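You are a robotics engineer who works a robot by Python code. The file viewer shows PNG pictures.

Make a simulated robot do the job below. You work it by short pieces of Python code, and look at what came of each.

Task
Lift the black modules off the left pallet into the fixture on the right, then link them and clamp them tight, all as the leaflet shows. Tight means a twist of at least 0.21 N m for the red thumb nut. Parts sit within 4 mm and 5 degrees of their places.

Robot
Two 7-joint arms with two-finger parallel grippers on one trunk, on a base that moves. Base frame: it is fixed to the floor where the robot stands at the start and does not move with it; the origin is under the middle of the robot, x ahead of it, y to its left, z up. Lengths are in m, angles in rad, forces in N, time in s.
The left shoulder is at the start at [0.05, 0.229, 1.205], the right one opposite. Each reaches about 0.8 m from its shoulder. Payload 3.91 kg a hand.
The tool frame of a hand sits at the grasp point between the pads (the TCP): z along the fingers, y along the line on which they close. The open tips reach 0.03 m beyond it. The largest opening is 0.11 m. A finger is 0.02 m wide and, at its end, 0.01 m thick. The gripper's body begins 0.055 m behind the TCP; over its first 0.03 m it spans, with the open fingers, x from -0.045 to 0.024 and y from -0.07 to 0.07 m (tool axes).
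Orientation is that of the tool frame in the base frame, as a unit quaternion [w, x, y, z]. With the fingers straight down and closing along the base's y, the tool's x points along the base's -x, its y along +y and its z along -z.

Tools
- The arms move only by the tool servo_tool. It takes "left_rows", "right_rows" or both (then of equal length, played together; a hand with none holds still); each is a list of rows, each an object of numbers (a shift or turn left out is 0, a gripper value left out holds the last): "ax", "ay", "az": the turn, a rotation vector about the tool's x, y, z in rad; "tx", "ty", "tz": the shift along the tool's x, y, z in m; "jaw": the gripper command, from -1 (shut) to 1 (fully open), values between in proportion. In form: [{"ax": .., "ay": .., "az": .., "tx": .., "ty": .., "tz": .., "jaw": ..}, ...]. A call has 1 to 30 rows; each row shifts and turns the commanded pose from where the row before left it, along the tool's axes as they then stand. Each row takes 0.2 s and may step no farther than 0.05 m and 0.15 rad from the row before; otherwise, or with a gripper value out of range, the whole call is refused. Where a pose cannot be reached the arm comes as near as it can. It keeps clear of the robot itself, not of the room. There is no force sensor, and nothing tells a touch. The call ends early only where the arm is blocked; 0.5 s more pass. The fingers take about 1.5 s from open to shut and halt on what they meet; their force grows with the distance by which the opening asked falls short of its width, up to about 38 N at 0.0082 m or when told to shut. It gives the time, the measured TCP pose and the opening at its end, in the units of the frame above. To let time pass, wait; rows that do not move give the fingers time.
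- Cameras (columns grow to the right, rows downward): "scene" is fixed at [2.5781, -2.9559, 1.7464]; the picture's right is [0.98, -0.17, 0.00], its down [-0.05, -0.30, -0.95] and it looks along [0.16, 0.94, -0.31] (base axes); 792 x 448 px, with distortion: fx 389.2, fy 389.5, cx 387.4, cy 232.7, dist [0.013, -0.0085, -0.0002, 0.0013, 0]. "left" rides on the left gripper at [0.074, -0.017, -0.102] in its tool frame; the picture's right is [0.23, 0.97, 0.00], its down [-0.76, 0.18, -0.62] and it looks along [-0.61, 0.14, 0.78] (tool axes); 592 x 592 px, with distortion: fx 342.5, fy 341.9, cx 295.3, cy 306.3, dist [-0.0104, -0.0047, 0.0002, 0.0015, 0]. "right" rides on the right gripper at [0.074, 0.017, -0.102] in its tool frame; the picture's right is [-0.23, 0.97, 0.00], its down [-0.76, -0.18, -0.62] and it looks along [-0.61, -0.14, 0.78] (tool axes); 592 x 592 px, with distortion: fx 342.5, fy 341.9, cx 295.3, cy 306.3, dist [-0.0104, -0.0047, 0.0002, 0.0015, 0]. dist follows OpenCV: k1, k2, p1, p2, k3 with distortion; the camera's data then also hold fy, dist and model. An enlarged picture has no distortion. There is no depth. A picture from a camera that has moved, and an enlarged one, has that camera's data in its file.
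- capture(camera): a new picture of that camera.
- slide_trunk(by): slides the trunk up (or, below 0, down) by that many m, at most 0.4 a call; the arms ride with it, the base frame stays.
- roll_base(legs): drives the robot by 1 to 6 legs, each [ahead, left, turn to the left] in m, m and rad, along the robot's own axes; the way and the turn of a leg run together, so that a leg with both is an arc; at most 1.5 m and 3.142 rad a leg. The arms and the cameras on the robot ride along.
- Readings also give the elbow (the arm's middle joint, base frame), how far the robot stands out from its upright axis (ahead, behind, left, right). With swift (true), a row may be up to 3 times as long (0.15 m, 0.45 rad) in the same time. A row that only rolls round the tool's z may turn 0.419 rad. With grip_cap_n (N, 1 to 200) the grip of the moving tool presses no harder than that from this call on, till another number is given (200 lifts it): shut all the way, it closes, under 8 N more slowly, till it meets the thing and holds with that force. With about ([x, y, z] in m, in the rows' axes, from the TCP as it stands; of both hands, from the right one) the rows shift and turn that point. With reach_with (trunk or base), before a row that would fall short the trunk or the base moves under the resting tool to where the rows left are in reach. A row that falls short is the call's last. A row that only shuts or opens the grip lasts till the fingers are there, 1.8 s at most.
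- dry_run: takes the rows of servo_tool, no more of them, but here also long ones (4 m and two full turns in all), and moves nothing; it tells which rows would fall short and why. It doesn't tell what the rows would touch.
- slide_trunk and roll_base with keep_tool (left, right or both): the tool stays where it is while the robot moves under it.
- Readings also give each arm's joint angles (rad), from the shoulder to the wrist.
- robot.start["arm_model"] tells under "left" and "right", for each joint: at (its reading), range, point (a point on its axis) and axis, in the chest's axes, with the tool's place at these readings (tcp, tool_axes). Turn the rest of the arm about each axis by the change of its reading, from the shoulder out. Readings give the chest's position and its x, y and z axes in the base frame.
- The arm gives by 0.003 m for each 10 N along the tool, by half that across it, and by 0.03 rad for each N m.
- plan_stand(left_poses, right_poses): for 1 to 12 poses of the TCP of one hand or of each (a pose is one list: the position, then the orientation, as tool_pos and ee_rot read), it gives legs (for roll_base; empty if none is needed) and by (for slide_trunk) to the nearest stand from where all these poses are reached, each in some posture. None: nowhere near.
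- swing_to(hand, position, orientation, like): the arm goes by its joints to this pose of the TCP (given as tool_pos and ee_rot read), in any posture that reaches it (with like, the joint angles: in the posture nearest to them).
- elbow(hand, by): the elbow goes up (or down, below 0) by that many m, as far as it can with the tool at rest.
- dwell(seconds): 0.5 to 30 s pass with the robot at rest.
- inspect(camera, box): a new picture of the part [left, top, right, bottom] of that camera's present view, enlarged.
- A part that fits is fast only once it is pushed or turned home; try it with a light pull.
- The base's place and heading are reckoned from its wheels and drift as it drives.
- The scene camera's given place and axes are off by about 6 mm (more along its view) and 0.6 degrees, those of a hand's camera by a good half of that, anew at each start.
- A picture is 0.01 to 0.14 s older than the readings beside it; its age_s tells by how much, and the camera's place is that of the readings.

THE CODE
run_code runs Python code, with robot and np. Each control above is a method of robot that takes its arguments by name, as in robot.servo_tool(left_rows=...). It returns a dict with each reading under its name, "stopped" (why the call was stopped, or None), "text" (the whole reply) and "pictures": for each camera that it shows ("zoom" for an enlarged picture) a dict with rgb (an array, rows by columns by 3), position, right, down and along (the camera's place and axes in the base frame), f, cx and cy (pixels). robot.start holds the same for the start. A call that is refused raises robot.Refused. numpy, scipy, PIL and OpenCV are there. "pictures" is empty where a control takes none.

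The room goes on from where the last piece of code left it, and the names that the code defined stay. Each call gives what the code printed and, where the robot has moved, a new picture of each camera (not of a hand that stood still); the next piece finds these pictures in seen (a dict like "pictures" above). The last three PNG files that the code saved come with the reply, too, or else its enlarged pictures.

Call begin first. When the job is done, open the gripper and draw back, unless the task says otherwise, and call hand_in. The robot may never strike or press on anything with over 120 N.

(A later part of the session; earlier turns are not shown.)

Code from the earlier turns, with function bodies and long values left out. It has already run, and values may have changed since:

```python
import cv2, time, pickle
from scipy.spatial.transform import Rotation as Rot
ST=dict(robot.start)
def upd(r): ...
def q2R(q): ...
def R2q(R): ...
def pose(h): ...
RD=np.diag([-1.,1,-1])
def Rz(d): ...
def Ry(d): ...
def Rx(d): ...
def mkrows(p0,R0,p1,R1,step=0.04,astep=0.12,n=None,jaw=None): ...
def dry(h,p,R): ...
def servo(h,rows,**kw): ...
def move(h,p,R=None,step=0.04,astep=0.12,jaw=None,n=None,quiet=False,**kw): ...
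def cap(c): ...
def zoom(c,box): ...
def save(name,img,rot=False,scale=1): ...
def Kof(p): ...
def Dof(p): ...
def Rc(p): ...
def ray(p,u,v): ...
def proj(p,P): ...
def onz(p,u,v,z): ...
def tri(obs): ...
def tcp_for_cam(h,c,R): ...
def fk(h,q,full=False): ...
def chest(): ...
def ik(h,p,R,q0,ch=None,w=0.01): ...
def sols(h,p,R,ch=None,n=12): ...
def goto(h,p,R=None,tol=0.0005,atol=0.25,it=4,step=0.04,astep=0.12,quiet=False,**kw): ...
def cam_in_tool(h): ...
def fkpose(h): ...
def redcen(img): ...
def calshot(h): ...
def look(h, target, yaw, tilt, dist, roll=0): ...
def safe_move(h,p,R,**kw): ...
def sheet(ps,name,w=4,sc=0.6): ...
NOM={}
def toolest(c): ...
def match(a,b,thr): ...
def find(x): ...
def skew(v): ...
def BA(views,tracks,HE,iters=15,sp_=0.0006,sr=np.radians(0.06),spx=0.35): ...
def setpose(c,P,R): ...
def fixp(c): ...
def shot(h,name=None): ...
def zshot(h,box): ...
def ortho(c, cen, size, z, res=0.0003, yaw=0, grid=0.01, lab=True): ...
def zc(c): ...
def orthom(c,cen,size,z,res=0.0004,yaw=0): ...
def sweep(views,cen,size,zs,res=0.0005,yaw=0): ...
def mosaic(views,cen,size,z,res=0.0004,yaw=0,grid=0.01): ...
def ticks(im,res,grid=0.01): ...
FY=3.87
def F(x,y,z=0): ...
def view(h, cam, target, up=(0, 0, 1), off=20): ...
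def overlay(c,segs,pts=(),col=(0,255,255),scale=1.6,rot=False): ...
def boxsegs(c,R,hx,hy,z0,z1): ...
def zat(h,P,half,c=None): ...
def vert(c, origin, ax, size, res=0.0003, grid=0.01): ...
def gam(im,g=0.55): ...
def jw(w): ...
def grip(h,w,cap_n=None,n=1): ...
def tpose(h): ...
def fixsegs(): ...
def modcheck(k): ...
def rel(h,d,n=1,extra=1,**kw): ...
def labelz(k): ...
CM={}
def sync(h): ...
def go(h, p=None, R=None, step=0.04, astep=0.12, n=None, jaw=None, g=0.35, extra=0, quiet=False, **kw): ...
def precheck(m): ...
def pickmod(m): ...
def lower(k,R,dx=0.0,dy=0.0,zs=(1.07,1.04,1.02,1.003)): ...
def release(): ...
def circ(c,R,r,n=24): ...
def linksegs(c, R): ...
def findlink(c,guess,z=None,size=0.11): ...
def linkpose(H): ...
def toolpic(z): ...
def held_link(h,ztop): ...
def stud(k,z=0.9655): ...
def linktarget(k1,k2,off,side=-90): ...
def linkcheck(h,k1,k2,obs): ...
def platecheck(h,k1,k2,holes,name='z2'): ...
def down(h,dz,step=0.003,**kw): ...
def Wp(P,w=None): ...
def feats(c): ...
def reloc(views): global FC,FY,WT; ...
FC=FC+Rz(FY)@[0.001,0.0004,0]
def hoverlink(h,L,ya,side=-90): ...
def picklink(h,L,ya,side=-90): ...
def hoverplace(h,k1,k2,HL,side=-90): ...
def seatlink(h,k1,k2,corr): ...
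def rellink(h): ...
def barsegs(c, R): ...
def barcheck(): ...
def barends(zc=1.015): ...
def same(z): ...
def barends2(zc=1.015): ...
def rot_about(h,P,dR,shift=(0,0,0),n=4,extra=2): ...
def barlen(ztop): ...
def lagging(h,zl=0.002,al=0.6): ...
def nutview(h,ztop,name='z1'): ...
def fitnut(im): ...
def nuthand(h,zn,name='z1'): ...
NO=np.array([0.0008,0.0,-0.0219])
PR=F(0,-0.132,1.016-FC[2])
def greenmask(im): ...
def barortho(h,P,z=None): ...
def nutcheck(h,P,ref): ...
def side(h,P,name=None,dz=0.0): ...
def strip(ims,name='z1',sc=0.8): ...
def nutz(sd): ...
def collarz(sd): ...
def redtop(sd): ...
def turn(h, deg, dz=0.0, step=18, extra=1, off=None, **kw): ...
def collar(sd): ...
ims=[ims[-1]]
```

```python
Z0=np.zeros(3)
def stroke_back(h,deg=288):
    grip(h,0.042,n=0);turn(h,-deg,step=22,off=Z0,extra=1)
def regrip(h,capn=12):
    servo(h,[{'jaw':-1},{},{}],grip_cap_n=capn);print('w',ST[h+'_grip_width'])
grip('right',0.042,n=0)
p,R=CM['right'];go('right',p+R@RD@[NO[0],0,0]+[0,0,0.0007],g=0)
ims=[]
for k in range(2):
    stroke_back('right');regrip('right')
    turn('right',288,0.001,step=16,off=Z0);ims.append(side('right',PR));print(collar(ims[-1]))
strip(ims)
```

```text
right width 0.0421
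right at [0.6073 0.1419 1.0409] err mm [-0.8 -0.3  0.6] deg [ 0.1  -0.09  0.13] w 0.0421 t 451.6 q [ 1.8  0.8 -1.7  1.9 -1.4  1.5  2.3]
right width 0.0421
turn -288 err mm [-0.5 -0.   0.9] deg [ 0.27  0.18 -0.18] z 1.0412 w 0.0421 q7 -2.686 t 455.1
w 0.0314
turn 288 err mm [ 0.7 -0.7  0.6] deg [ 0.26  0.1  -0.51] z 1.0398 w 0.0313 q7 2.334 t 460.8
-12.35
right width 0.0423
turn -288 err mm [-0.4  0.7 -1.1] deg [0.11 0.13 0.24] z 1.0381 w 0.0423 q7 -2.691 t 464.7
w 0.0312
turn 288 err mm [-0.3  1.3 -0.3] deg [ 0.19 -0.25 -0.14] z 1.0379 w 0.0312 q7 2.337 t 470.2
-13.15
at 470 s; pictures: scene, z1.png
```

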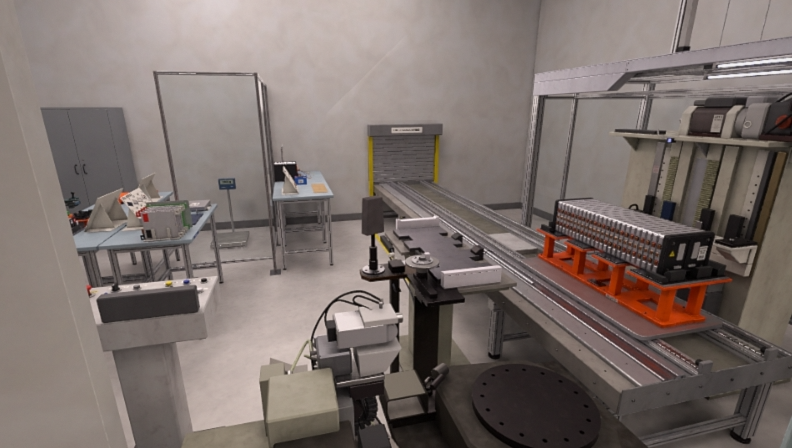

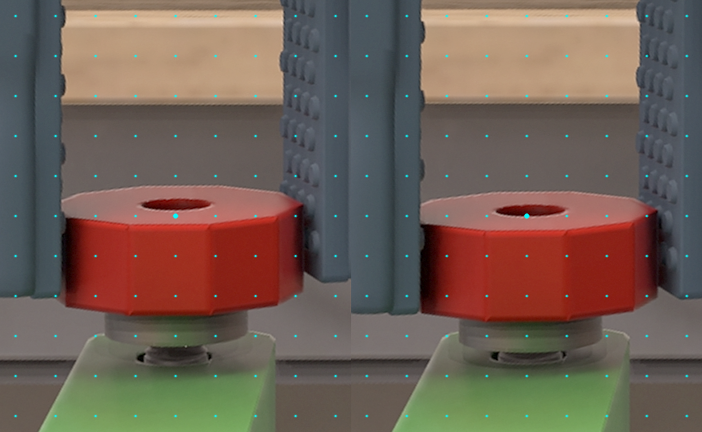

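```python
def nutangle(h):
    # angle (deg, anticlockwise from above) of the nut's flats against the pads, from the hand's own picture
    z=zshot(h,[225,195,365,335]);im=orthom(toolpic(z),(0,0),(0.05,0.05),NZ[h],0.0001)[0].astype(np.float32)
    r=cv2.GaussianBlur(im[...,0]-im[...,1],(0,0),1.5);gx=cv2.Sobel(r,cv2.CV_32F,1,0);gy=cv2.Sobel(r,cv2.CV_32F,0,1)
    v,u=np.mgrid[:500,:500];rr=np.hypot(u-249.5,v-249.5);m=(rr>125)&(rr<195)&(v<200)&(np.abs(u-249.5)<125)
    w=(gx**2+gy**2)*m;a=np.arctan2(-gy,gx)
    return round(float(np.degrees(np.angle((w*np.exp(10j*a)).sum()))/10),1)
NZ={'right':-0.0225,'left':-0.0225}
ims=[]
stroke_back('right');regrip('right');print(nutangle('right'))
turn('right',288,0.001,step=16,off=Z0);ims.append(side('right',PR));print(collar(ims[-1]),nutangle('right'))
def creep(h,n,deg=36,lim=2.5):
    a0=nutangle(h)
    for i in range(n):
        turn(h,deg,0.00125*deg/360,step=9,off=Z0);a=nutangle(h);print('   nut angle',a)
        if abs(a-a0)>lim: return True
    return False
if abs(nutangle('right'))<3:
    stroke_back('right');regrip('right');print(creep('right',8))
    ims.append(side('right',PR));print(collar(ims[-1]))
strip(ims)
```

```text
right width 0.0424
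turn -288 err mm [-0.4  1.4 -1.8] deg [0.06 0.18 0.1 ] z 1.0365 w 0.0424 q7 -2.69 t 474.1
w 0.0314
2.2
turn 288 err mm [ 0.2 -0.1 -1.7] deg [ 0.23 -0.05 -0.09] z 1.0355 w 0.0314 q7 2.332 t 479.8
-14.25 2.4
right width 0.0424
turn -288 err mm [ 1.3  0.4 -2.6] deg [0.09 0.15 0.11] z 1.0346 w 0.0424 q7 -2.691 t 483.7
w 0.0311
turn 36 err mm [ 0.9 -0.7 -2.2] deg [ 0.21  0.02 -0.42] z 1.0348 w 0.0311 q7 -2.053 t 486.4
   nut angle 3.1
turn 36 err mm [ 0.9 -0.5 -3.3] deg [ 0.22  0.11 -0.31] z 1.0337 w 0.0311 q7 -1.429 t 487.5
   nut angle 3.3
turn 36 err mm [ 0.7 -0.6 -3.1] deg [ 0.15 -0.07 -0.25] z 1.0337 w 0.0311 q7 -0.801 t 488.6
   nut angle 3.6
turn 36 err mm [ 0.1 -0.1 -3.1] deg [-0.05 -0.08 -0.13] z 1.0337 w 0.0311 q7 -0.175 t 489.8
   nut angle 3.5
turn 36 err mm [-0.2 -0.4 -2.9] deg [ 0.2   0.04 -0.27] z 1.0337 w 0.0311 q7 0.454 t 490.9
   nut angle 3.4
turn 36 err mm [-0.4  0.5 -2.7] deg [ 0.21  0.06 -0.29] z 1.0338 w 0.0311 q7 1.082 t 492.1
   nut angle 3.2
turn 36 err mm [-0.3 -0.2 -2.5] deg [ 0.18  0.21 -0.34] z 1.0338 w 0.0311 q7 1.707 t 493.6
   nut angle 3.3
turn 36 err mm [ 0.2 -0.4 -3.1] deg [ 0.19  0.38 -0.14] z 1.0332 w 0.0311 q7 2.334 t 494.7
   nut angle 3.8
False
-14.95
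at 495 s; pictures: scene, right, z1.png
```

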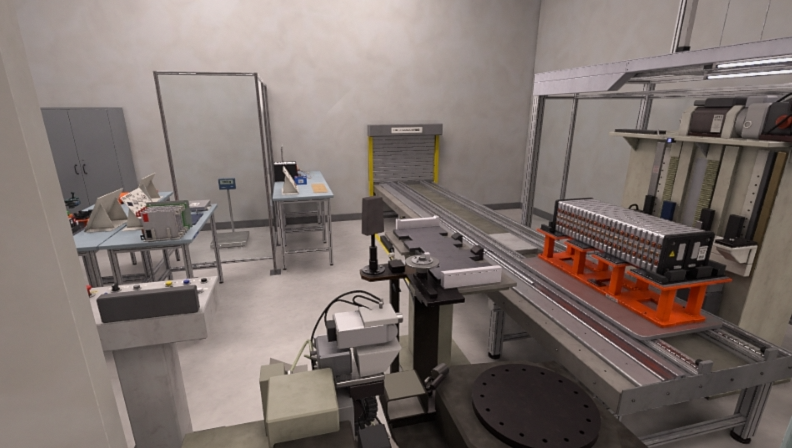

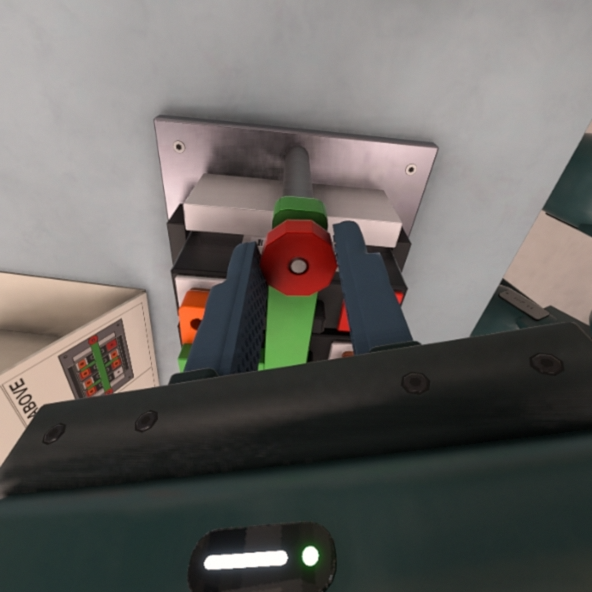

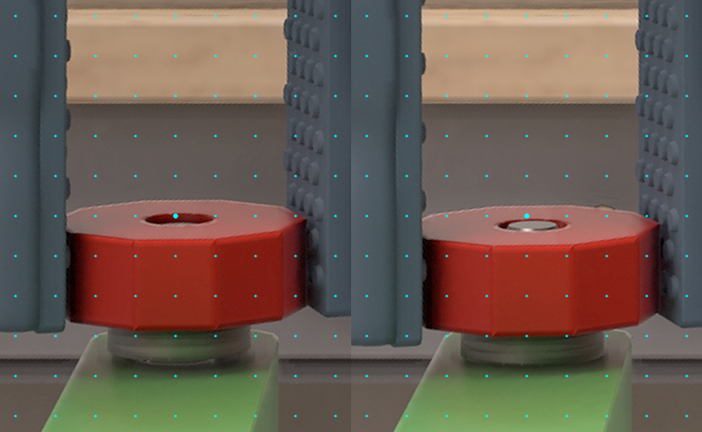

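```python
grip('right',0.042,n=0)
p1,_=tpose('right');CM['right'][0]=p1.copy()
go('right',[CM['right'][0][0],CM['right'][0][1],1.0355],g=0)
turn('right',-288,step=22,off=Z0);regrip('right')
print(nutangle('right'))
print(creep('right',14,deg=18))
strip([side('right',PR)])
```

```text
right width 0.0423
right at [0.6072 0.142  1.0362] err mm [-0.4  0.5  0.7] deg [ 0.08 -0.21 -0.26] w 0.0423 t 495.5 q [ 1.7  0.8 -1.7  1.9 -1.5  1.5  2.3]
turn -288 err mm [1.  0.3 0.1] deg [ 0.09  0.2  -0.11] z 1.0356 w 0.0423 q7 -2.69 t 498.9
w 0.0314
3.8
turn 18 err mm [1.  0.6 0.8] deg [ 0.21  0.1  -0.13] z 1.0362 w 0.031 q7 -2.374 t 501.3
   nut angle 3.7
turn 18 err mm [0.7 0.8 1. ] deg [ 0.29 -0.42  0.  ] z 1.0364 w 0.0313 q7 -2.058 t 502.0
   nut angle 4.9
turn 18 err mm [ 0.6  1.  -0.2] deg [ 0.19 -0.16 -0.09] z 1.0351 w 0.0303 q7 -1.74 t 502.9
   nut angle -17.8
True
at 503 s; pictures: scene, right, z1.png
```

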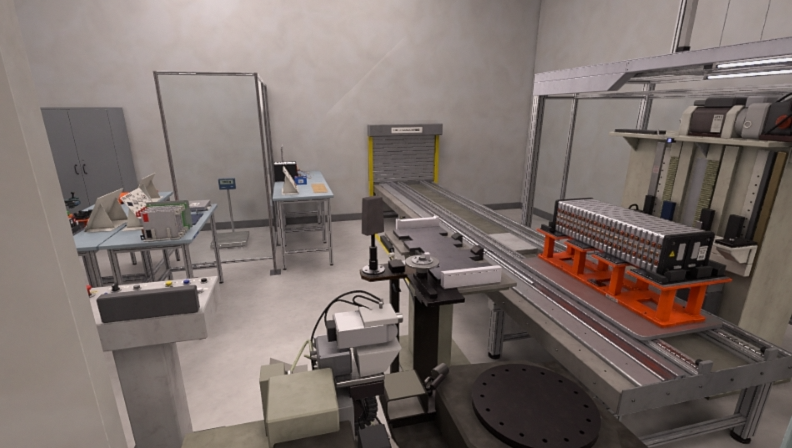

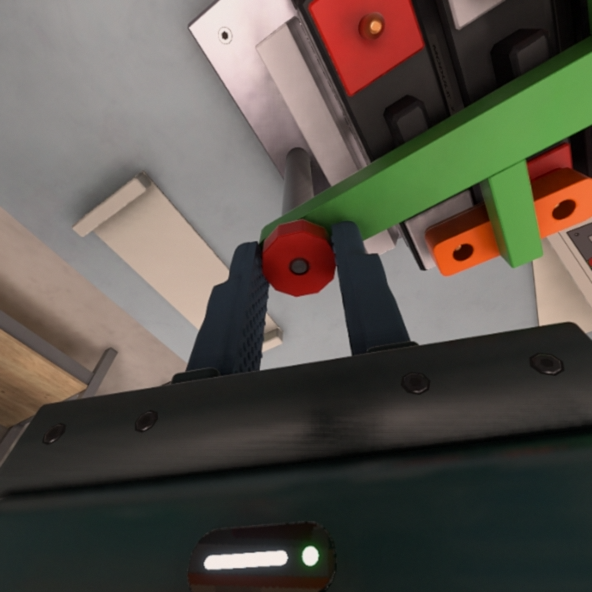

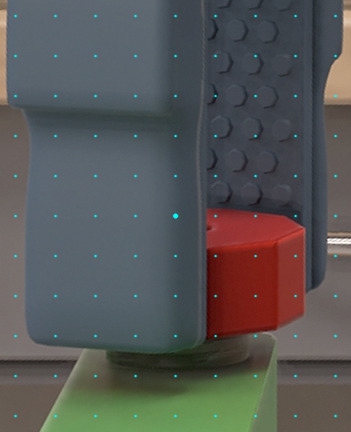

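```python
def yawlag(h):
    c=cap(h);Rs=[pose(h)[1],fkpose(h)[1],Rc(c)@NOM[h][0].T]
    return float(np.mean([np.degrees(Rot.from_matrix(R@CM[h][1].T).as_rotvec()[2]) for R in Rs]))
def tighten(h,n,deg=3,base=-0.25,goal=0.95):
    for i in range(n):
        turn(h,deg,0,step=1.5,off=Z0,extra=2);l=yawlag(h);a=nutangle(h)
        print('    lag %.2f deg  ~%.2f N m   nut angle %.1f'%(l-base,np.radians(l-base)/0.03,a))
        if l-base>goal: return True
    return False
servo('right',[{'jaw':-1},{},{}],grip_cap_n=25);print(ST['right_grip_width'],yawlag('right'),nutangle('right'))
print(tighten('right',5))
strip([side('right',PR)])
```

```text
0.0298 -0.05825374367602323 -17.8
turn 3 err mm [-0.2  0.9  0. ] deg [ 0.12 -0.2  -0.2 ] z 1.0353 w 0.0298 q7 -1.686 t 504.5
    lag 0.06 deg  ~0.04 N m   nut angle -17.8
turn 3 err mm [-0.3  0.8 -0.1] deg [ 0.06 -0.18  0.01] z 1.0352 w 0.0298 q7 -1.637 t 505.4
    lag 0.26 deg  ~0.15 N m   nut angle -17.8
turn 3 err mm [-0.3  1.3  0.3] deg [ 0.14 -0.3   0.17] z 1.0356 w 0.0298 q7 -1.587 t 506.3
    lag 0.44 deg  ~0.26 N m   nut angle -17.8
turn 3 err mm [-0.3  1.  -0. ] deg [ 0.1  -0.18 -0.04] z 1.0353 w 0.0298 q7 -1.532 t 507.2
    lag 0.22 deg  ~0.13 N m   nut angle -17.8
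turn 3 err mm [-0.2  0.8 -0. ] deg [ 0.15 -0.2   0.21] z 1.0353 w 0.0298 q7 -1.485 t 508.1
    lag 0.48 deg  ~0.28 N m   nut angle -17.8
False
at 508 s; pictures: scene, right, z1.png
```

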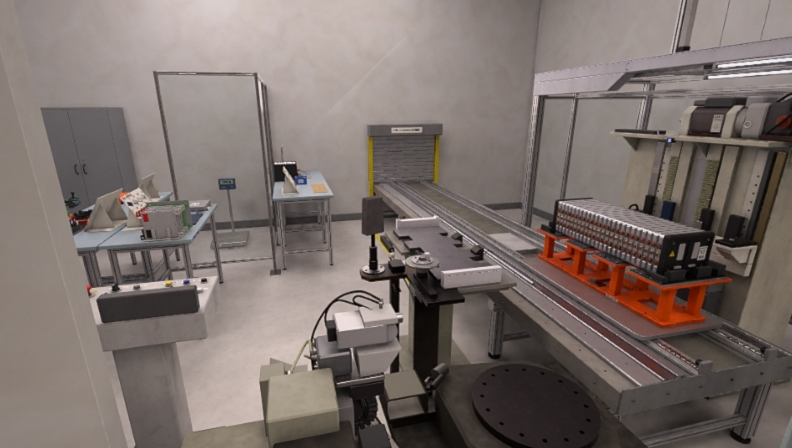

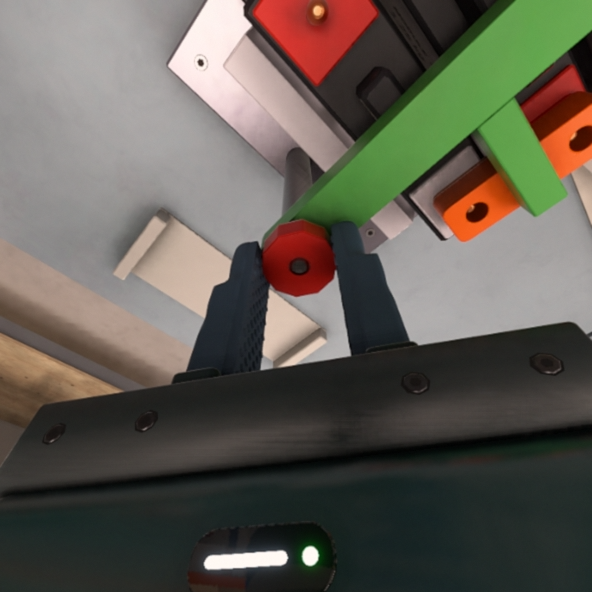

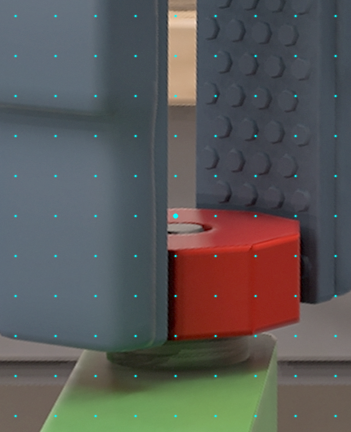

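```python
print(tighten('right',8,deg=5))
strip([side('right',PR)])
```

```text
turn 5 err mm [-0.2  1.1  0.1] deg [ 0.11 -0.21  0.11] z 1.0354 w 0.0298 q7 -1.395 t 509.4
    lag 0.37 deg  ~0.21 N m   nut angle -17.7
turn 5 err mm [-0.2  1.3  0.6] deg [ 0.1  -0.21  0.24] z 1.0359 w 0.0298 q7 -1.311 t 510.8
    lag 0.50 deg  ~0.29 N m   nut angle -17.7
turn 5 err mm [ 0.   1.1 -0.1] deg [ 0.11 -0.22  0.14] z 1.0352 w 0.0298 q7 -1.22 t 512.1
    lag 0.41 deg  ~0.24 N m   nut angle -17.6
turn 5 err mm [0.2 1.3 0.1] deg [ 0.11 -0.18  0.13] z 1.0354 w 0.0298 q7 -1.134 t 513.4
    lag 0.39 deg  ~0.23 N m   nut angle -17.6
turn 5 err mm [0.2 1.  0.1] deg [ 0.06 -0.24  0.21] z 1.0354 w 0.0298 q7 -1.049 t 514.7
    lag 0.48 deg  ~0.28 N m   nut angle -17.4
turn 5 err mm [0.2 1.  0.1] deg [ 0.06 -0.25  0.45] z 1.0354 w 0.0298 q7 -0.965 t 516.0
    lag 0.67 deg  ~0.39 N m   nut angle -17.4
turn 5 err mm [0.4 1.1 0. ] deg [ 0.07 -0.29  0.31] z 1.0354 w 0.0298 q7 -0.876 t 517.3
    lag 0.62 deg  ~0.36 N m   nut angle -17.4
turn 5 err mm [ 0.2  1.2 -0. ] deg [-0.07 -0.29  0.23] z 1.0353 w 0.0298 q7 -0.785 t 518.6
    lag 0.48 deg  ~0.28 N m   nut angle -17.3
False
at 519 s; pictures: scene, right, z1.png
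```

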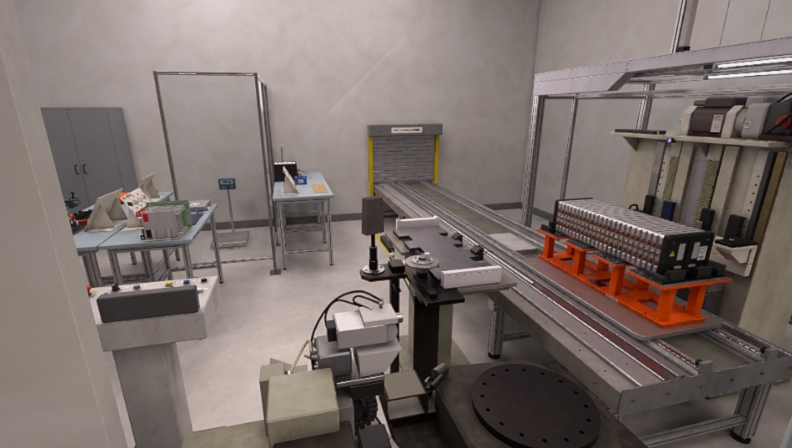

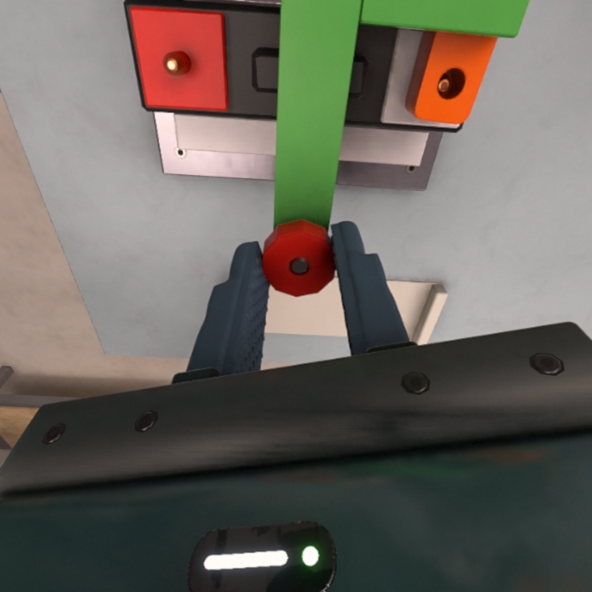

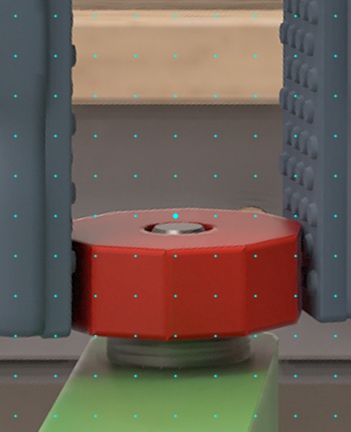

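```python
print(tighten('right',8,deg=6,goal=0.9))
strip([side('right',PR)])
```

```text
turn 6 err mm [ 0.2  1.1 -0.1] deg [ 0.08 -0.3   0.34] z 1.0353 w 0.0298 q7 -0.684 t 519.9
    lag 0.60 deg  ~0.35 N m   nut angle -17.3
turn 6 err mm [ 0.4  1.1 -0.2] deg [-0.09 -0.34  0.23] z 1.0351 w 0.0298 q7 -0.574 t 521.2
    lag 0.48 deg  ~0.28 N m   nut angle -17.3
turn 6 err mm [ 0.   0.8 -0. ] deg [-0.02 -0.28  0.41] z 1.0353 w 0.0298 q7 -0.478 t 522.5
    lag 0.66 deg  ~0.38 N m   nut angle -17.1
turn 6 err mm [0.2 0.8 0. ] deg [ 0.14 -0.36  0.49] z 1.0353 w 0.0298 q7 -0.377 t 523.8
    lag 0.79 deg  ~0.46 N m   nut angle -17.1
turn 6 err mm [0.1 1.1 0.3] deg [ 0.16 -0.4   0.32] z 1.0356 w 0.0298 q7 -0.267 t 525.1
    lag 0.55 deg  ~0.32 N m   nut angle -16.9
turn 6 err mm [0.4 0.7 0.3] deg [ 0.18 -0.52  0.52] z 1.0356 w 0.03 q7 -0.166 t 526.4
    lag 0.76 deg  ~0.44 N m   nut angle -16.5
turn 6 err mm [ 0.3  0.6 -0.1] deg [ 0.17 -0.3   0.6 ] z 1.0352 w 0.03 q7 -0.066 t 527.7
    lag 0.89 deg  ~0.52 N m   nut angle -16.2
turn 6 err mm [ 0.1  0.7 -0.1] deg [ 0.12 -0.29  0.63] z 1.0352 w 0.03 q7 0.04 t 529.0
    lag 0.91 deg  ~0.53 N m   nut angle -16.1
True
at 529 s; pictures: scene, right, z1.png
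```

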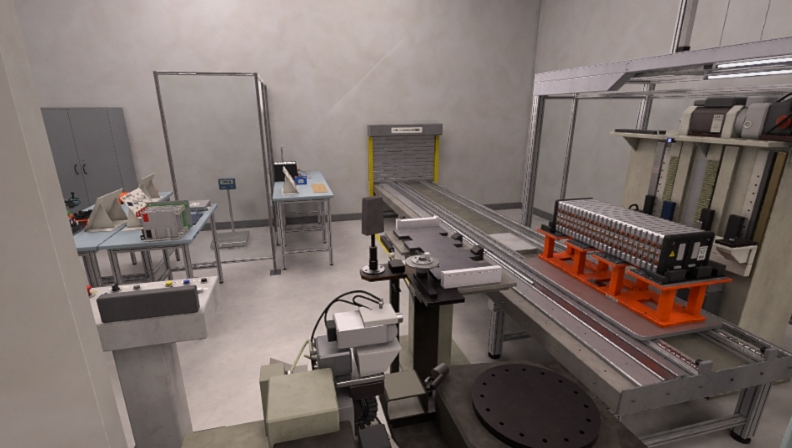

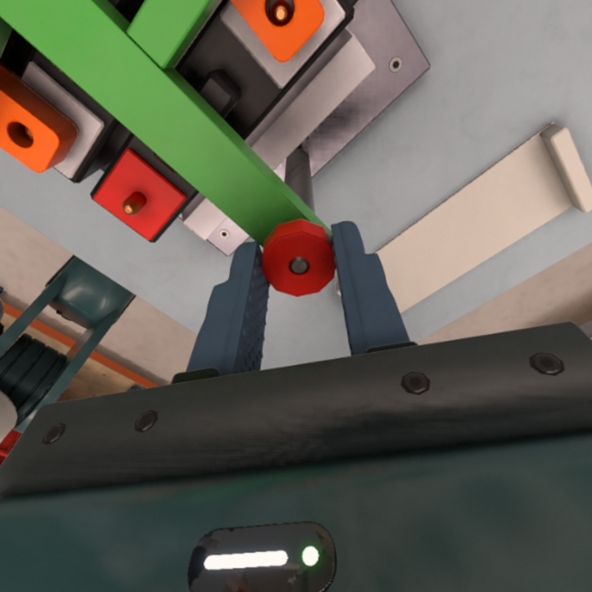

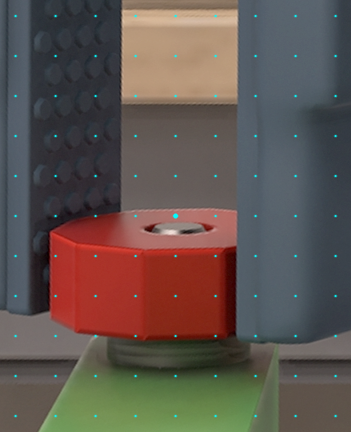

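```python
l0=yawlag('right');grip('right',0.044,n=2);print('loaded',l0,'open',yawlag('right'),'nut angle',nutangle('right'))
fr=[]
for i in range(4):
    turn('right',6,0,step=1.5,off=Z0,extra=2);fr.append(yawlag('right'))
print(np.round(fr,2),'torque',np.radians(l0-np.mean(fr))/0.03)
go('right',CM['right'][0]+[0,0,0.03],step=0.01,g=0)
sync('right')
strip([side('right',PR)])
```

```text
right width 0.0435
loaded 0.6605477575224493 open 0.044093243468542646 nut angle -15.6
turn 6 err mm [-0.2  0.8 -0.1] deg [ 0.2  -0.37  0.03] z 1.0352 w 0.0435 q7 0.155 t 531.3
turn 6 err mm [-0.7  0.3 -0.1] deg [ 0.08 -0.4  -0.14] z 1.0352 w 0.0435 q7 0.265 t 532.6
turn 6 err mm [-0.9  0.4 -0.2] deg [-0.02 -0.36  0.02] z 1.0351 w 0.0435 q7 0.367 t 533.9
turn 6 err mm [-0.4  0.8 -0.6] deg [ 0.04 -0.14 -0.25] z 1.0347 w 0.0435 q7 0.469 t 535.2
[ 0.07 -0.14  0.03 -0.21] torque 0.4213280098782826
right at [0.6064 0.1426 1.0643] err mm [-1.1  1.1 -1. ] deg [ 0.1  -0.2  -0.18] w 0.0435 t 536.5 q [ 1.8  0.8 -1.7  1.9 -1.4  1.6  0.5]
at 536 s; pictures: scene, right, z1.png
```

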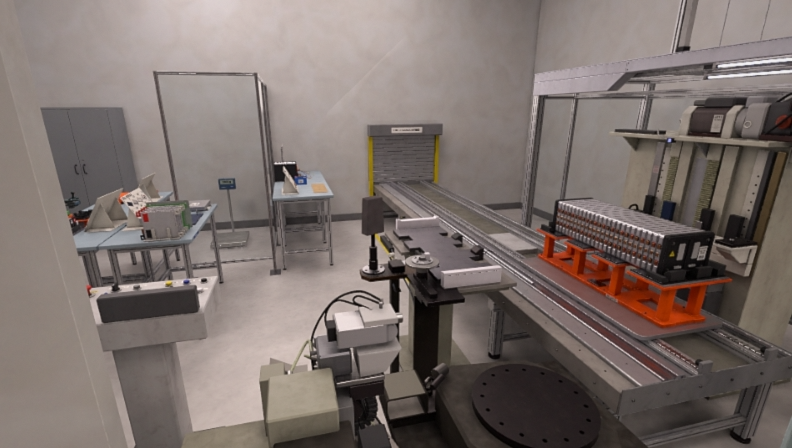

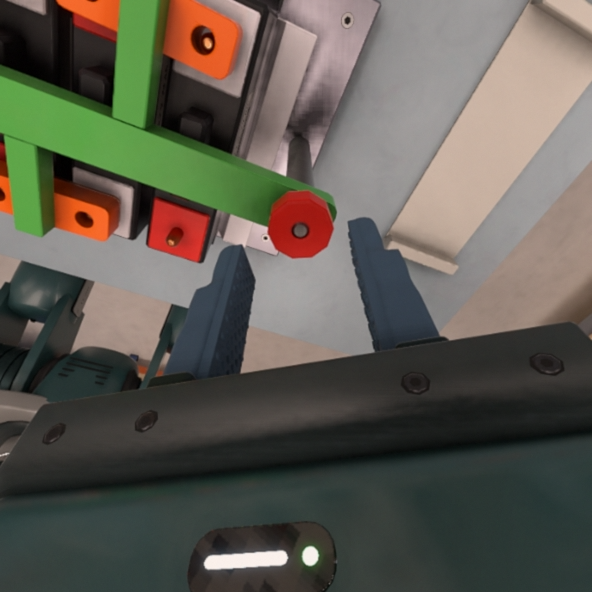

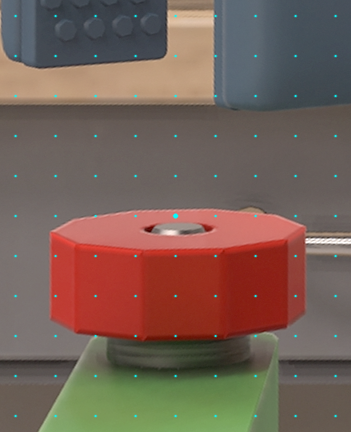

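```python
go('right',CM['right'][0]+[0,0,0.07])
go('right',[0.58,0.02,1.16],Rz(-60)@RD,astep=0.14,jaw=1)
go('right',[0.56,0.0,1.17],Rz(0)@RD,astep=0.14)
PL=F(0,0.132,1.016-FC[2])
OBSR=view('right',[0.58,-0.07,1.10],PL,(0,0,-1),off=14);print(OBSR[0],dry('right',*OBSR))
go('right',*OBSR)
sync('left')
go('left',CM['left'][0]+[0,0.03,0.08])
N1=Wp([0.4123,0.6651,0.864]);RN=Rz(0)@RD
print(dry('left',[0.47,0.65,1.14],RN))
go('left',[0.47,0.65,1.14],RN,jaw=jw(0.06))
print(dry('left',[N1[0],N1[1],0.885],RN),ST['left_joint angles'])
```

```text
right at [0.6046 0.1423 1.1347] err mm [-1.8 -0.3  0.4] deg [-0.04  0.1  -0.06] w 0.0435 t 537.5 q [ 1.9  0.8 -1.6  1.8 -1.3  1.7  0.5]
right at [0.5817 0.0196 1.1587] err mm [ 1.7 -0.4 -1.3] deg [-0.01  0.23  0.42] w 0.1099 t 540.3 q [ 1.9  1.1 -1.5  1.9 -1.3  1.9 -1.2]
right at [0.5596 0.0002 1.1699] err mm [-0.4  0.2 -0.1] deg [ 0.13 -0.07  0.02] w 0.1099 t 542.3 q [ 1.8  1.2 -1.4  1.9 -1.3  1.9 -2.3]
[0.5743 0.0381 1.0333] every row is in reach
right at [0.5763 0.0372 1.0344] err mm [ 2.1 -0.9  1.1] deg [-0.22 -0.07 -0.11] w 0.1099 t 547.0 q [ 1.   1.4 -1.6  1.7  0.2  1.2 -2.2]
left at [0.5481 0.559  1.1138] err mm [ 2.1  0.6 -0.7] deg [ 0.06 -0.02  0.01] w 0.11 t 548.1 q [ 0.1  0.9 -0.   1.8  2.5 -1.2  1.8]
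every row is in reach
left at [0.4706 0.6539 1.141 ] err mm [0.6 3.9 1. ] deg [-0.04  0.1   0.06] w 0.0598 t 552.4 q [ 1.3  1.3 -0.8  2.1  1.8 -2.   0.8]
every row is in reach [1.332, 1.318, -0.85, 2.122, 1.791, -2.016, 0.768]
at 552 s; pictures: scene, right, left
```

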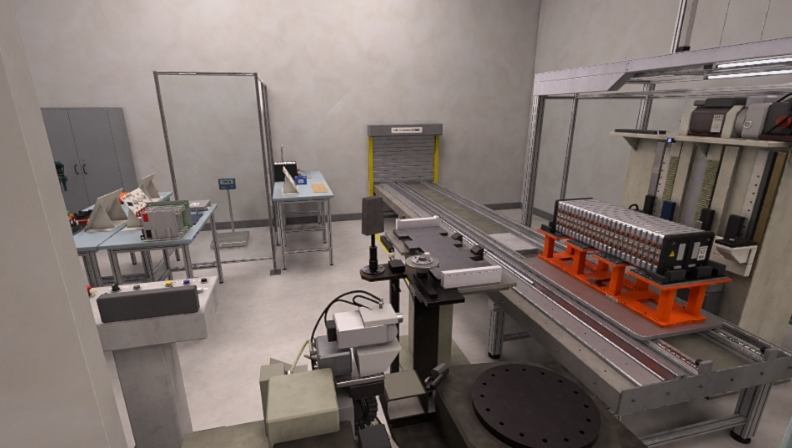

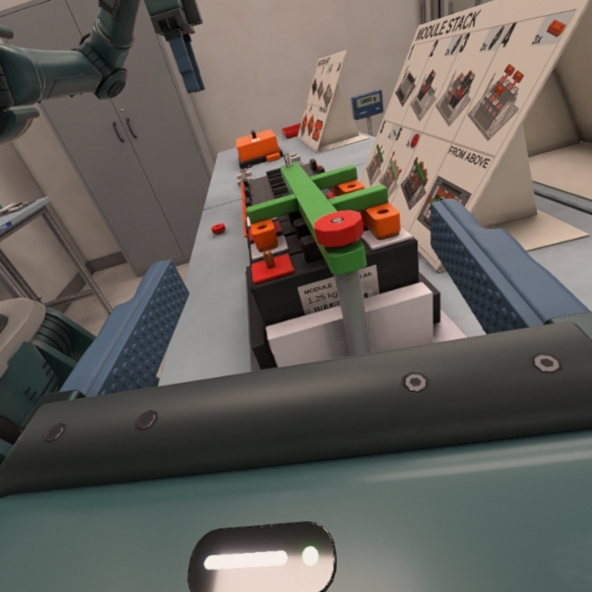

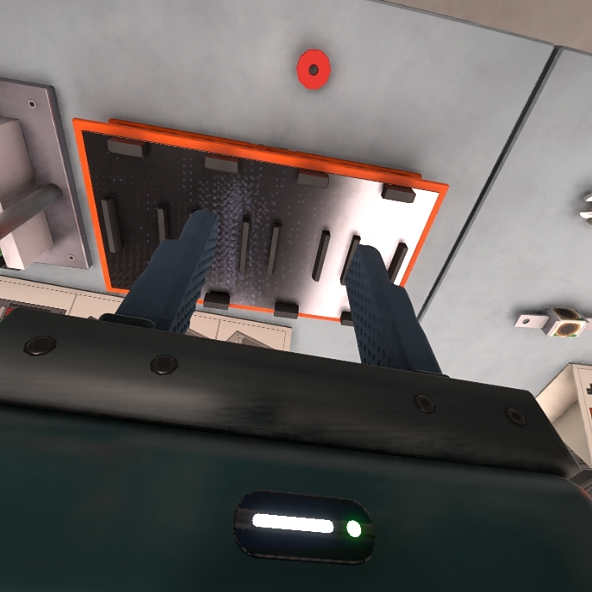

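```python
go('left',[N1[0],N1[1],1.0],RN,step=0.035);print(ST['left_elbow'])
go('left',[N1[0],N1[1],0.905],RN,step=0.02,extra=4);print(ST['left_elbow'])
im,z=nutview('left',0.864);print(z['te'][0])
```

```text
left at [0.416  0.6655 0.9994] err mm [-0.   1.  -0.6] deg [-0.1   0.01  0.13] w 0.0598 t 554.0 q [ 1.   1.7 -1.1  2.4  1.5 -1.5  0.7]
[0.1707, 0.8335, 1.2225]
left at [0.4158 0.665  0.9034] err mm [-0.3  0.5 -1.6] deg [-0.08  0.03  0.23] w 0.0598 t 555.8 q [ 0.8  1.6 -1.2  2.3  1.3 -1.2  0.7]
[0.1942, 0.838, 1.2004]
[0.4153 0.6653 0.9036]
at 556 s; pictures: scene, left, z1.png
```

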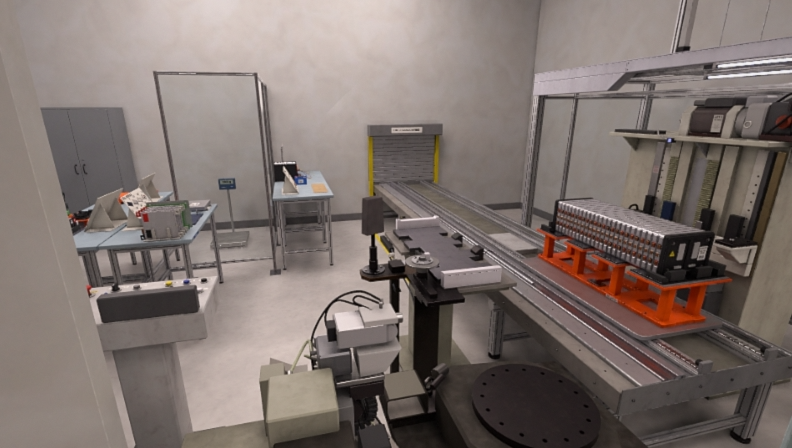

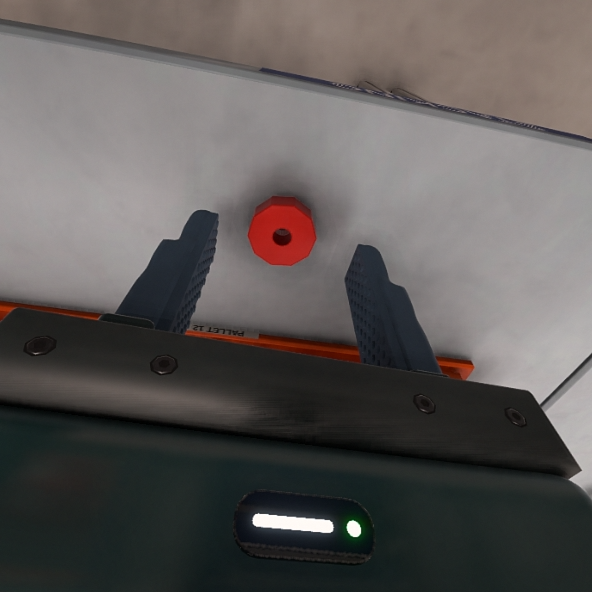

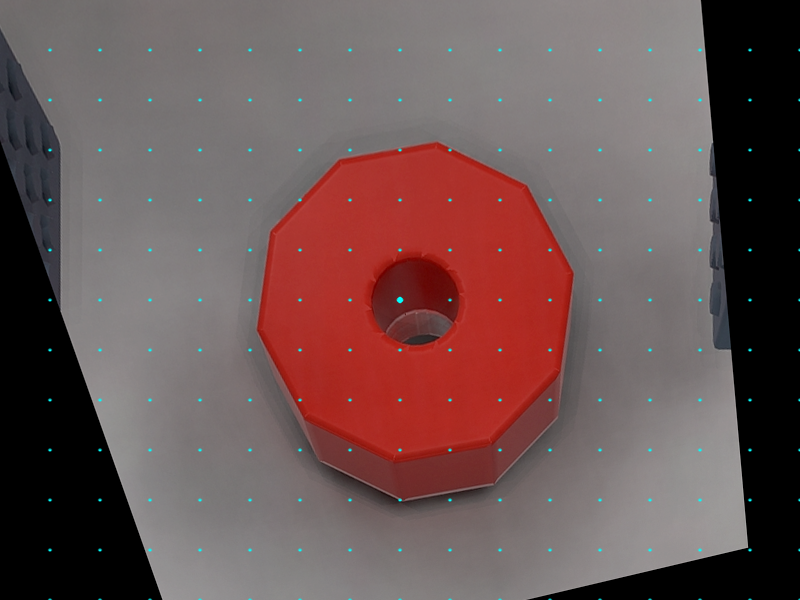

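```python
go('left',CM['left'][0]+[-0.0002,-0.0016,0],Rz(10.3)@CM['left'][1],g=0)
go('left',[CM['left'][0][0],CM['left'][0][1],0.8860],step=0.005,g=0,extra=2)
grip('left',0.0,cap_n=25,n=3)
zn=0.864-tpose('left')[0][2];print(zn)
go('left',CM['left'][0]+[0,0,0.03],step=0.01,g=0,extra=1)
im=nuthand('left',zn)
```

```text
left at [0.4152 0.6631 0.9033] err mm [-0.6  0.  -1.1] deg [-0.07 -0.01  0.22] w 0.0598 t 556.6 q [ 0.8  1.6 -1.2  2.3  1.3 -1.2  0.9]
left at [0.4147 0.6632 0.885 ] err mm [-1.   0.1 -1. ] deg [-0.11  0.07  0.13] w 0.0598 t 557.9 q [ 0.7  1.5 -1.2  2.3  1.2 -1.2  0.9]
left width 0.0297
-0.021094311076411576
left at [0.4157 0.6634 0.9172] err mm [-0.1  0.3  1.2] deg [-0.08 -0.02  0.14] w 0.0297 t 561.3 q [ 0.8  1.6 -1.2  2.3  1.3 -1.3  0.9]
at 561 s; pictures: scene, left, z1.png
```

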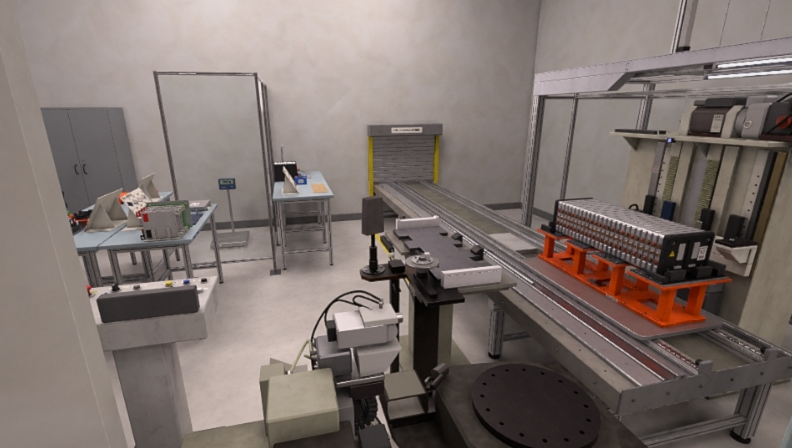

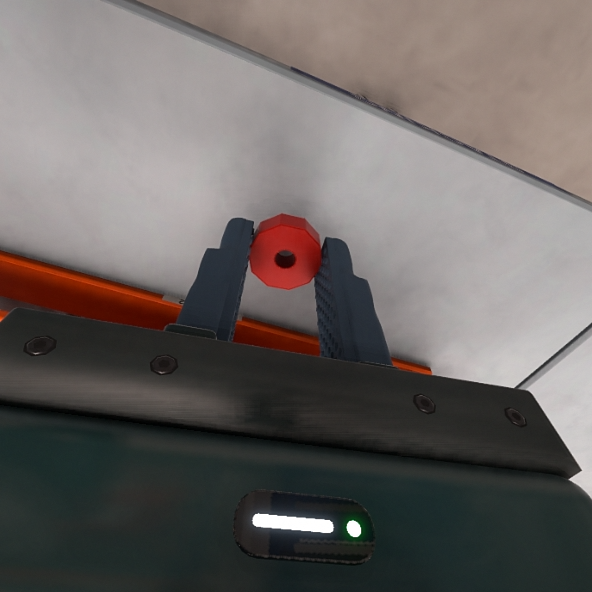

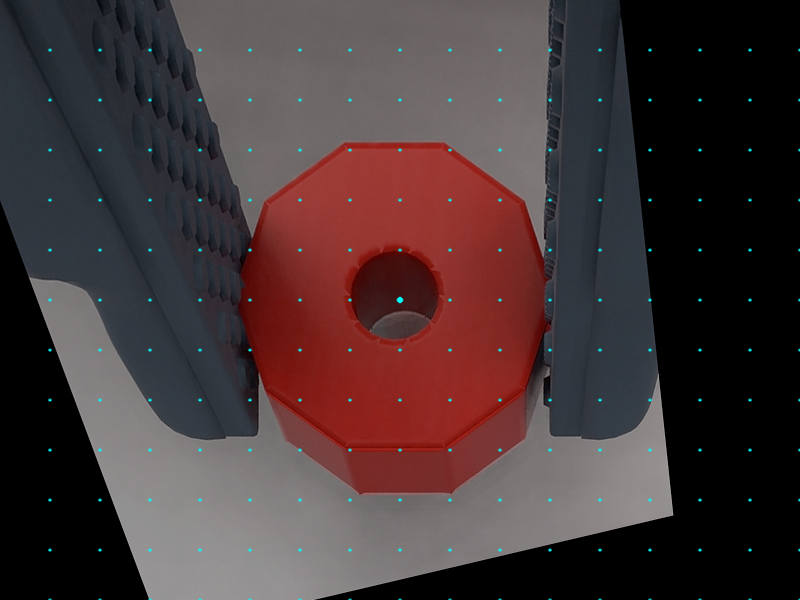

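```python
NO=np.array([0.0,0.00045,-0.0204]);NZ['left']=-0.021
go('left',[N1[0]+0.01,N1[1],1.10],Rz(FY)@RD,step=0.035)
go('left',[PL[0],PL[1],1.11])
go('left',[PL[0],PL[1],1.09],step=0.015,extra=2)
print(ST['left_elbow'])
z=zat('left',PL,60);tipim=orthom(z,PL,(0.06,0.08),1.016,0.0001,yaw=FY)[0]
ref,zr=barortho('left',PL);print('te-PL',Rz(FY).T@(zr['te'][0]-PL)*1000)
save('z1',np.hstack([ticks(gam(tipim,0.8),0.0001,0.005),ticks(gam(ref,0.8),0.0001,0.005)]))
```

```text
left at [0.4242 0.6634 1.0984] err mm [-1.8 -1.1 -1.6] deg [ 0.04 -0.22 -0.14] w 0.0297 t 563.0 q [ 1.1  1.6 -0.8  2.3  1.8 -1.8  0.8]
left at [0.5908 0.4087 1.11  ] err mm [-1.8  2.1 -0. ] deg [ 0.15 -0.06 -0.  ] w 0.0297 t 565.1 q [ 1.7  0.5 -1.4  1.7  1.7 -1.8  1.2]
left at [0.5925 0.4072 1.09  ] err mm [0.  0.6 0. ] deg [-0.   -0.05  0.  ] w 0.0297 t 565.9 q [ 1.6  0.5 -1.4  1.7  1.6 -1.7  1.2]
[0.4632, 0.675, 1.2276]
te-PL [ 0.5516  1.6313 73.2761]
at 566 s; pictures: scene, left, z1.png
```

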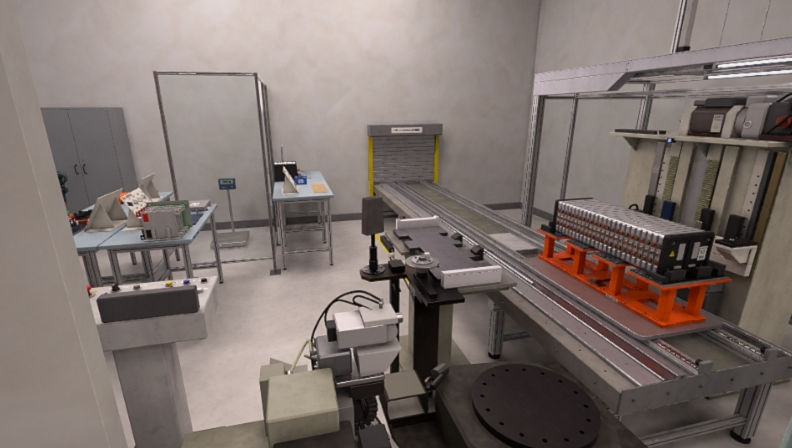

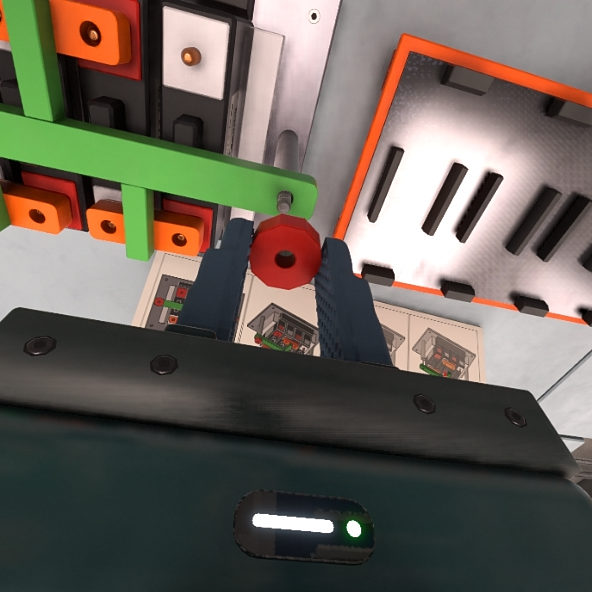

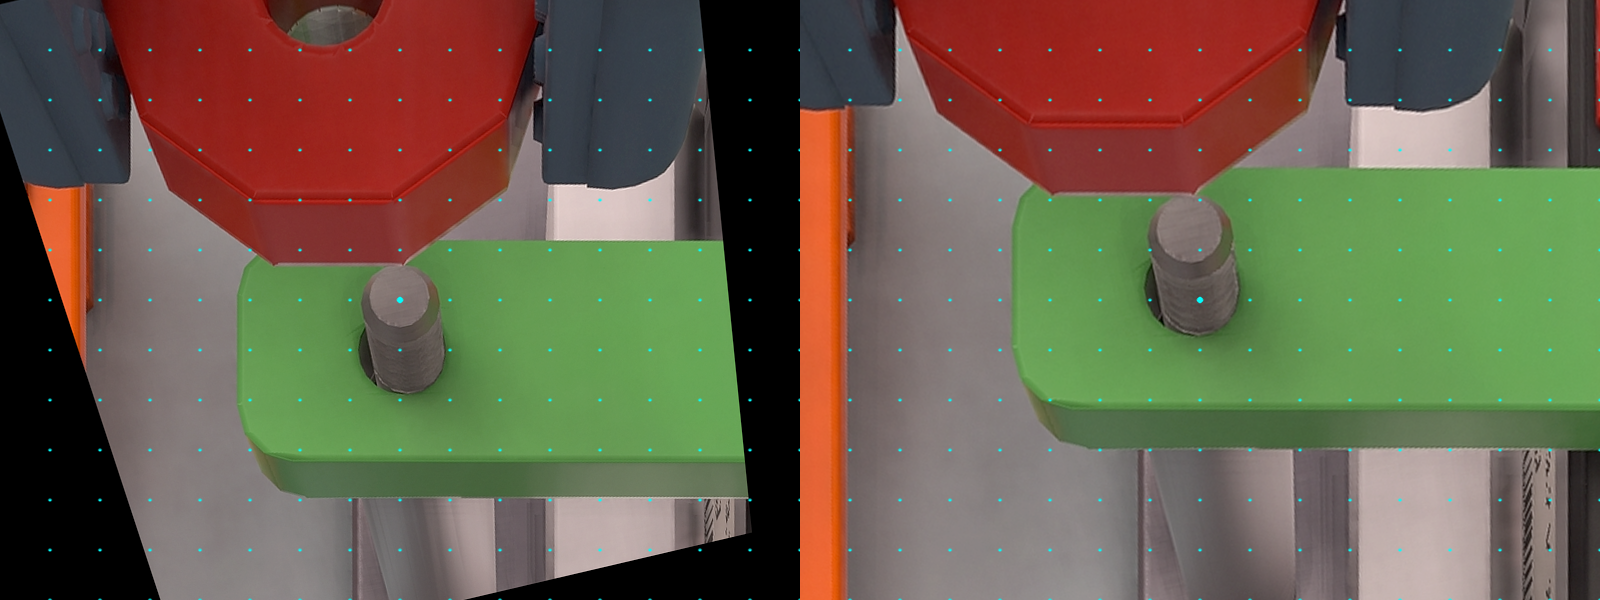

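```python
c0=CM['left'][0]+Rz(FY)@[-0.0001,-0.002,0]
go('left',[c0[0],c0[1],1.0555],step=0.01,g=0,extra=2)
nutcheck('left',PL,ref)
```

```text
left at [0.5936 0.4054 1.0555] err mm [ 1.1  0.5 -0. ] deg [ 0.02  0.03 -0.  ] w 0.0297 t 567.2 q [ 1.6  0.5 -1.5  1.8  1.6 -1.7  1.2]
nut-P mm [ 0.9744 -0.1633 18.0636]
at 567 s; pictures: scene, left, z1.png, z2.png
```

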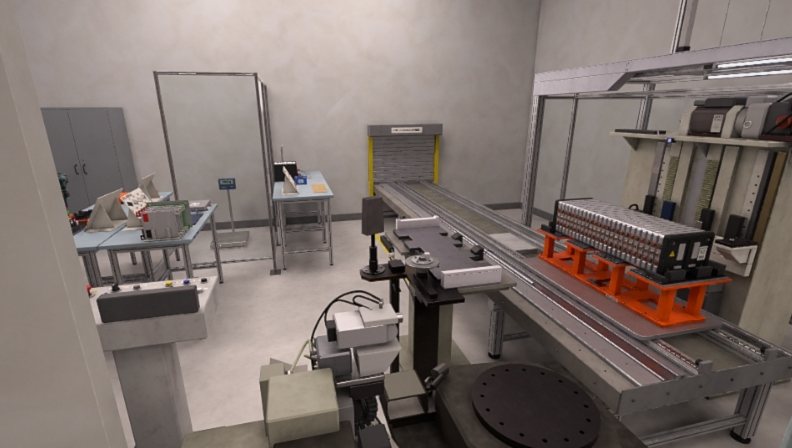

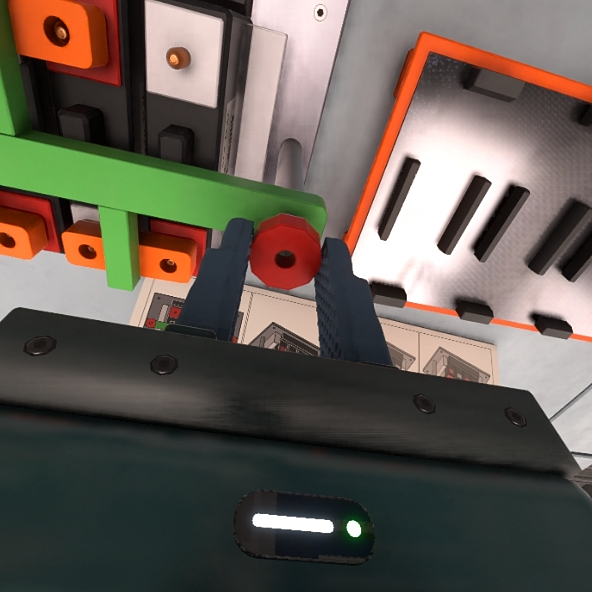

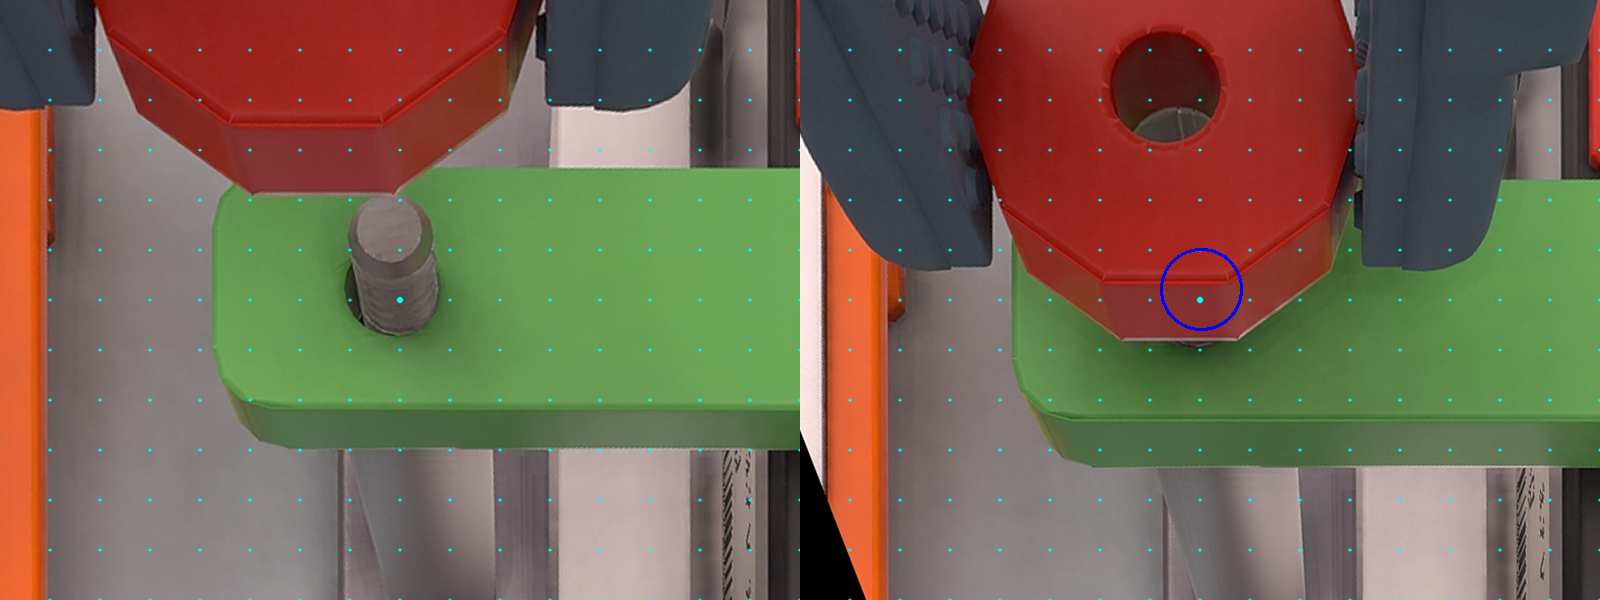

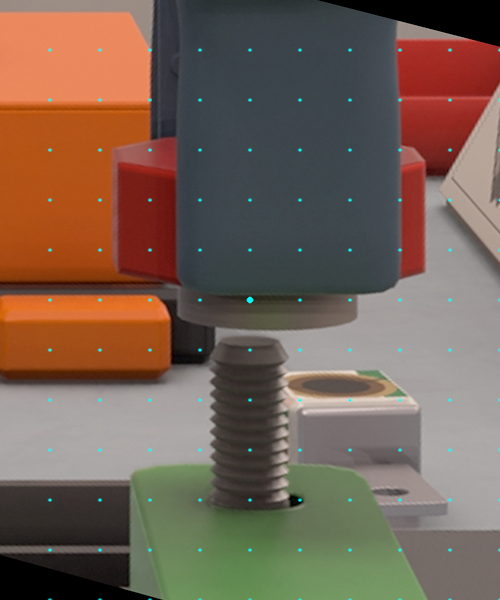

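```python
go('left',CM['left'][0]+Rz(FY)@[-0.0018,0.0001,-0.0005],g=0,extra=2)
nutcheck('left',PL,ref)
```

```text
left at [0.5914 0.4046 1.0555] err mm [ 0.6 -0.2  0.5] deg [-0.02 -0.02 -0.  ] w 0.0297 t 567.9 q [ 1.6  0.5 -1.5  1.8  1.6 -1.7  1.3]
nut-P mm [-0.7061 -0.8475 17.8231]
at 568 s; pictures: scene, z1.png, z2.png
```

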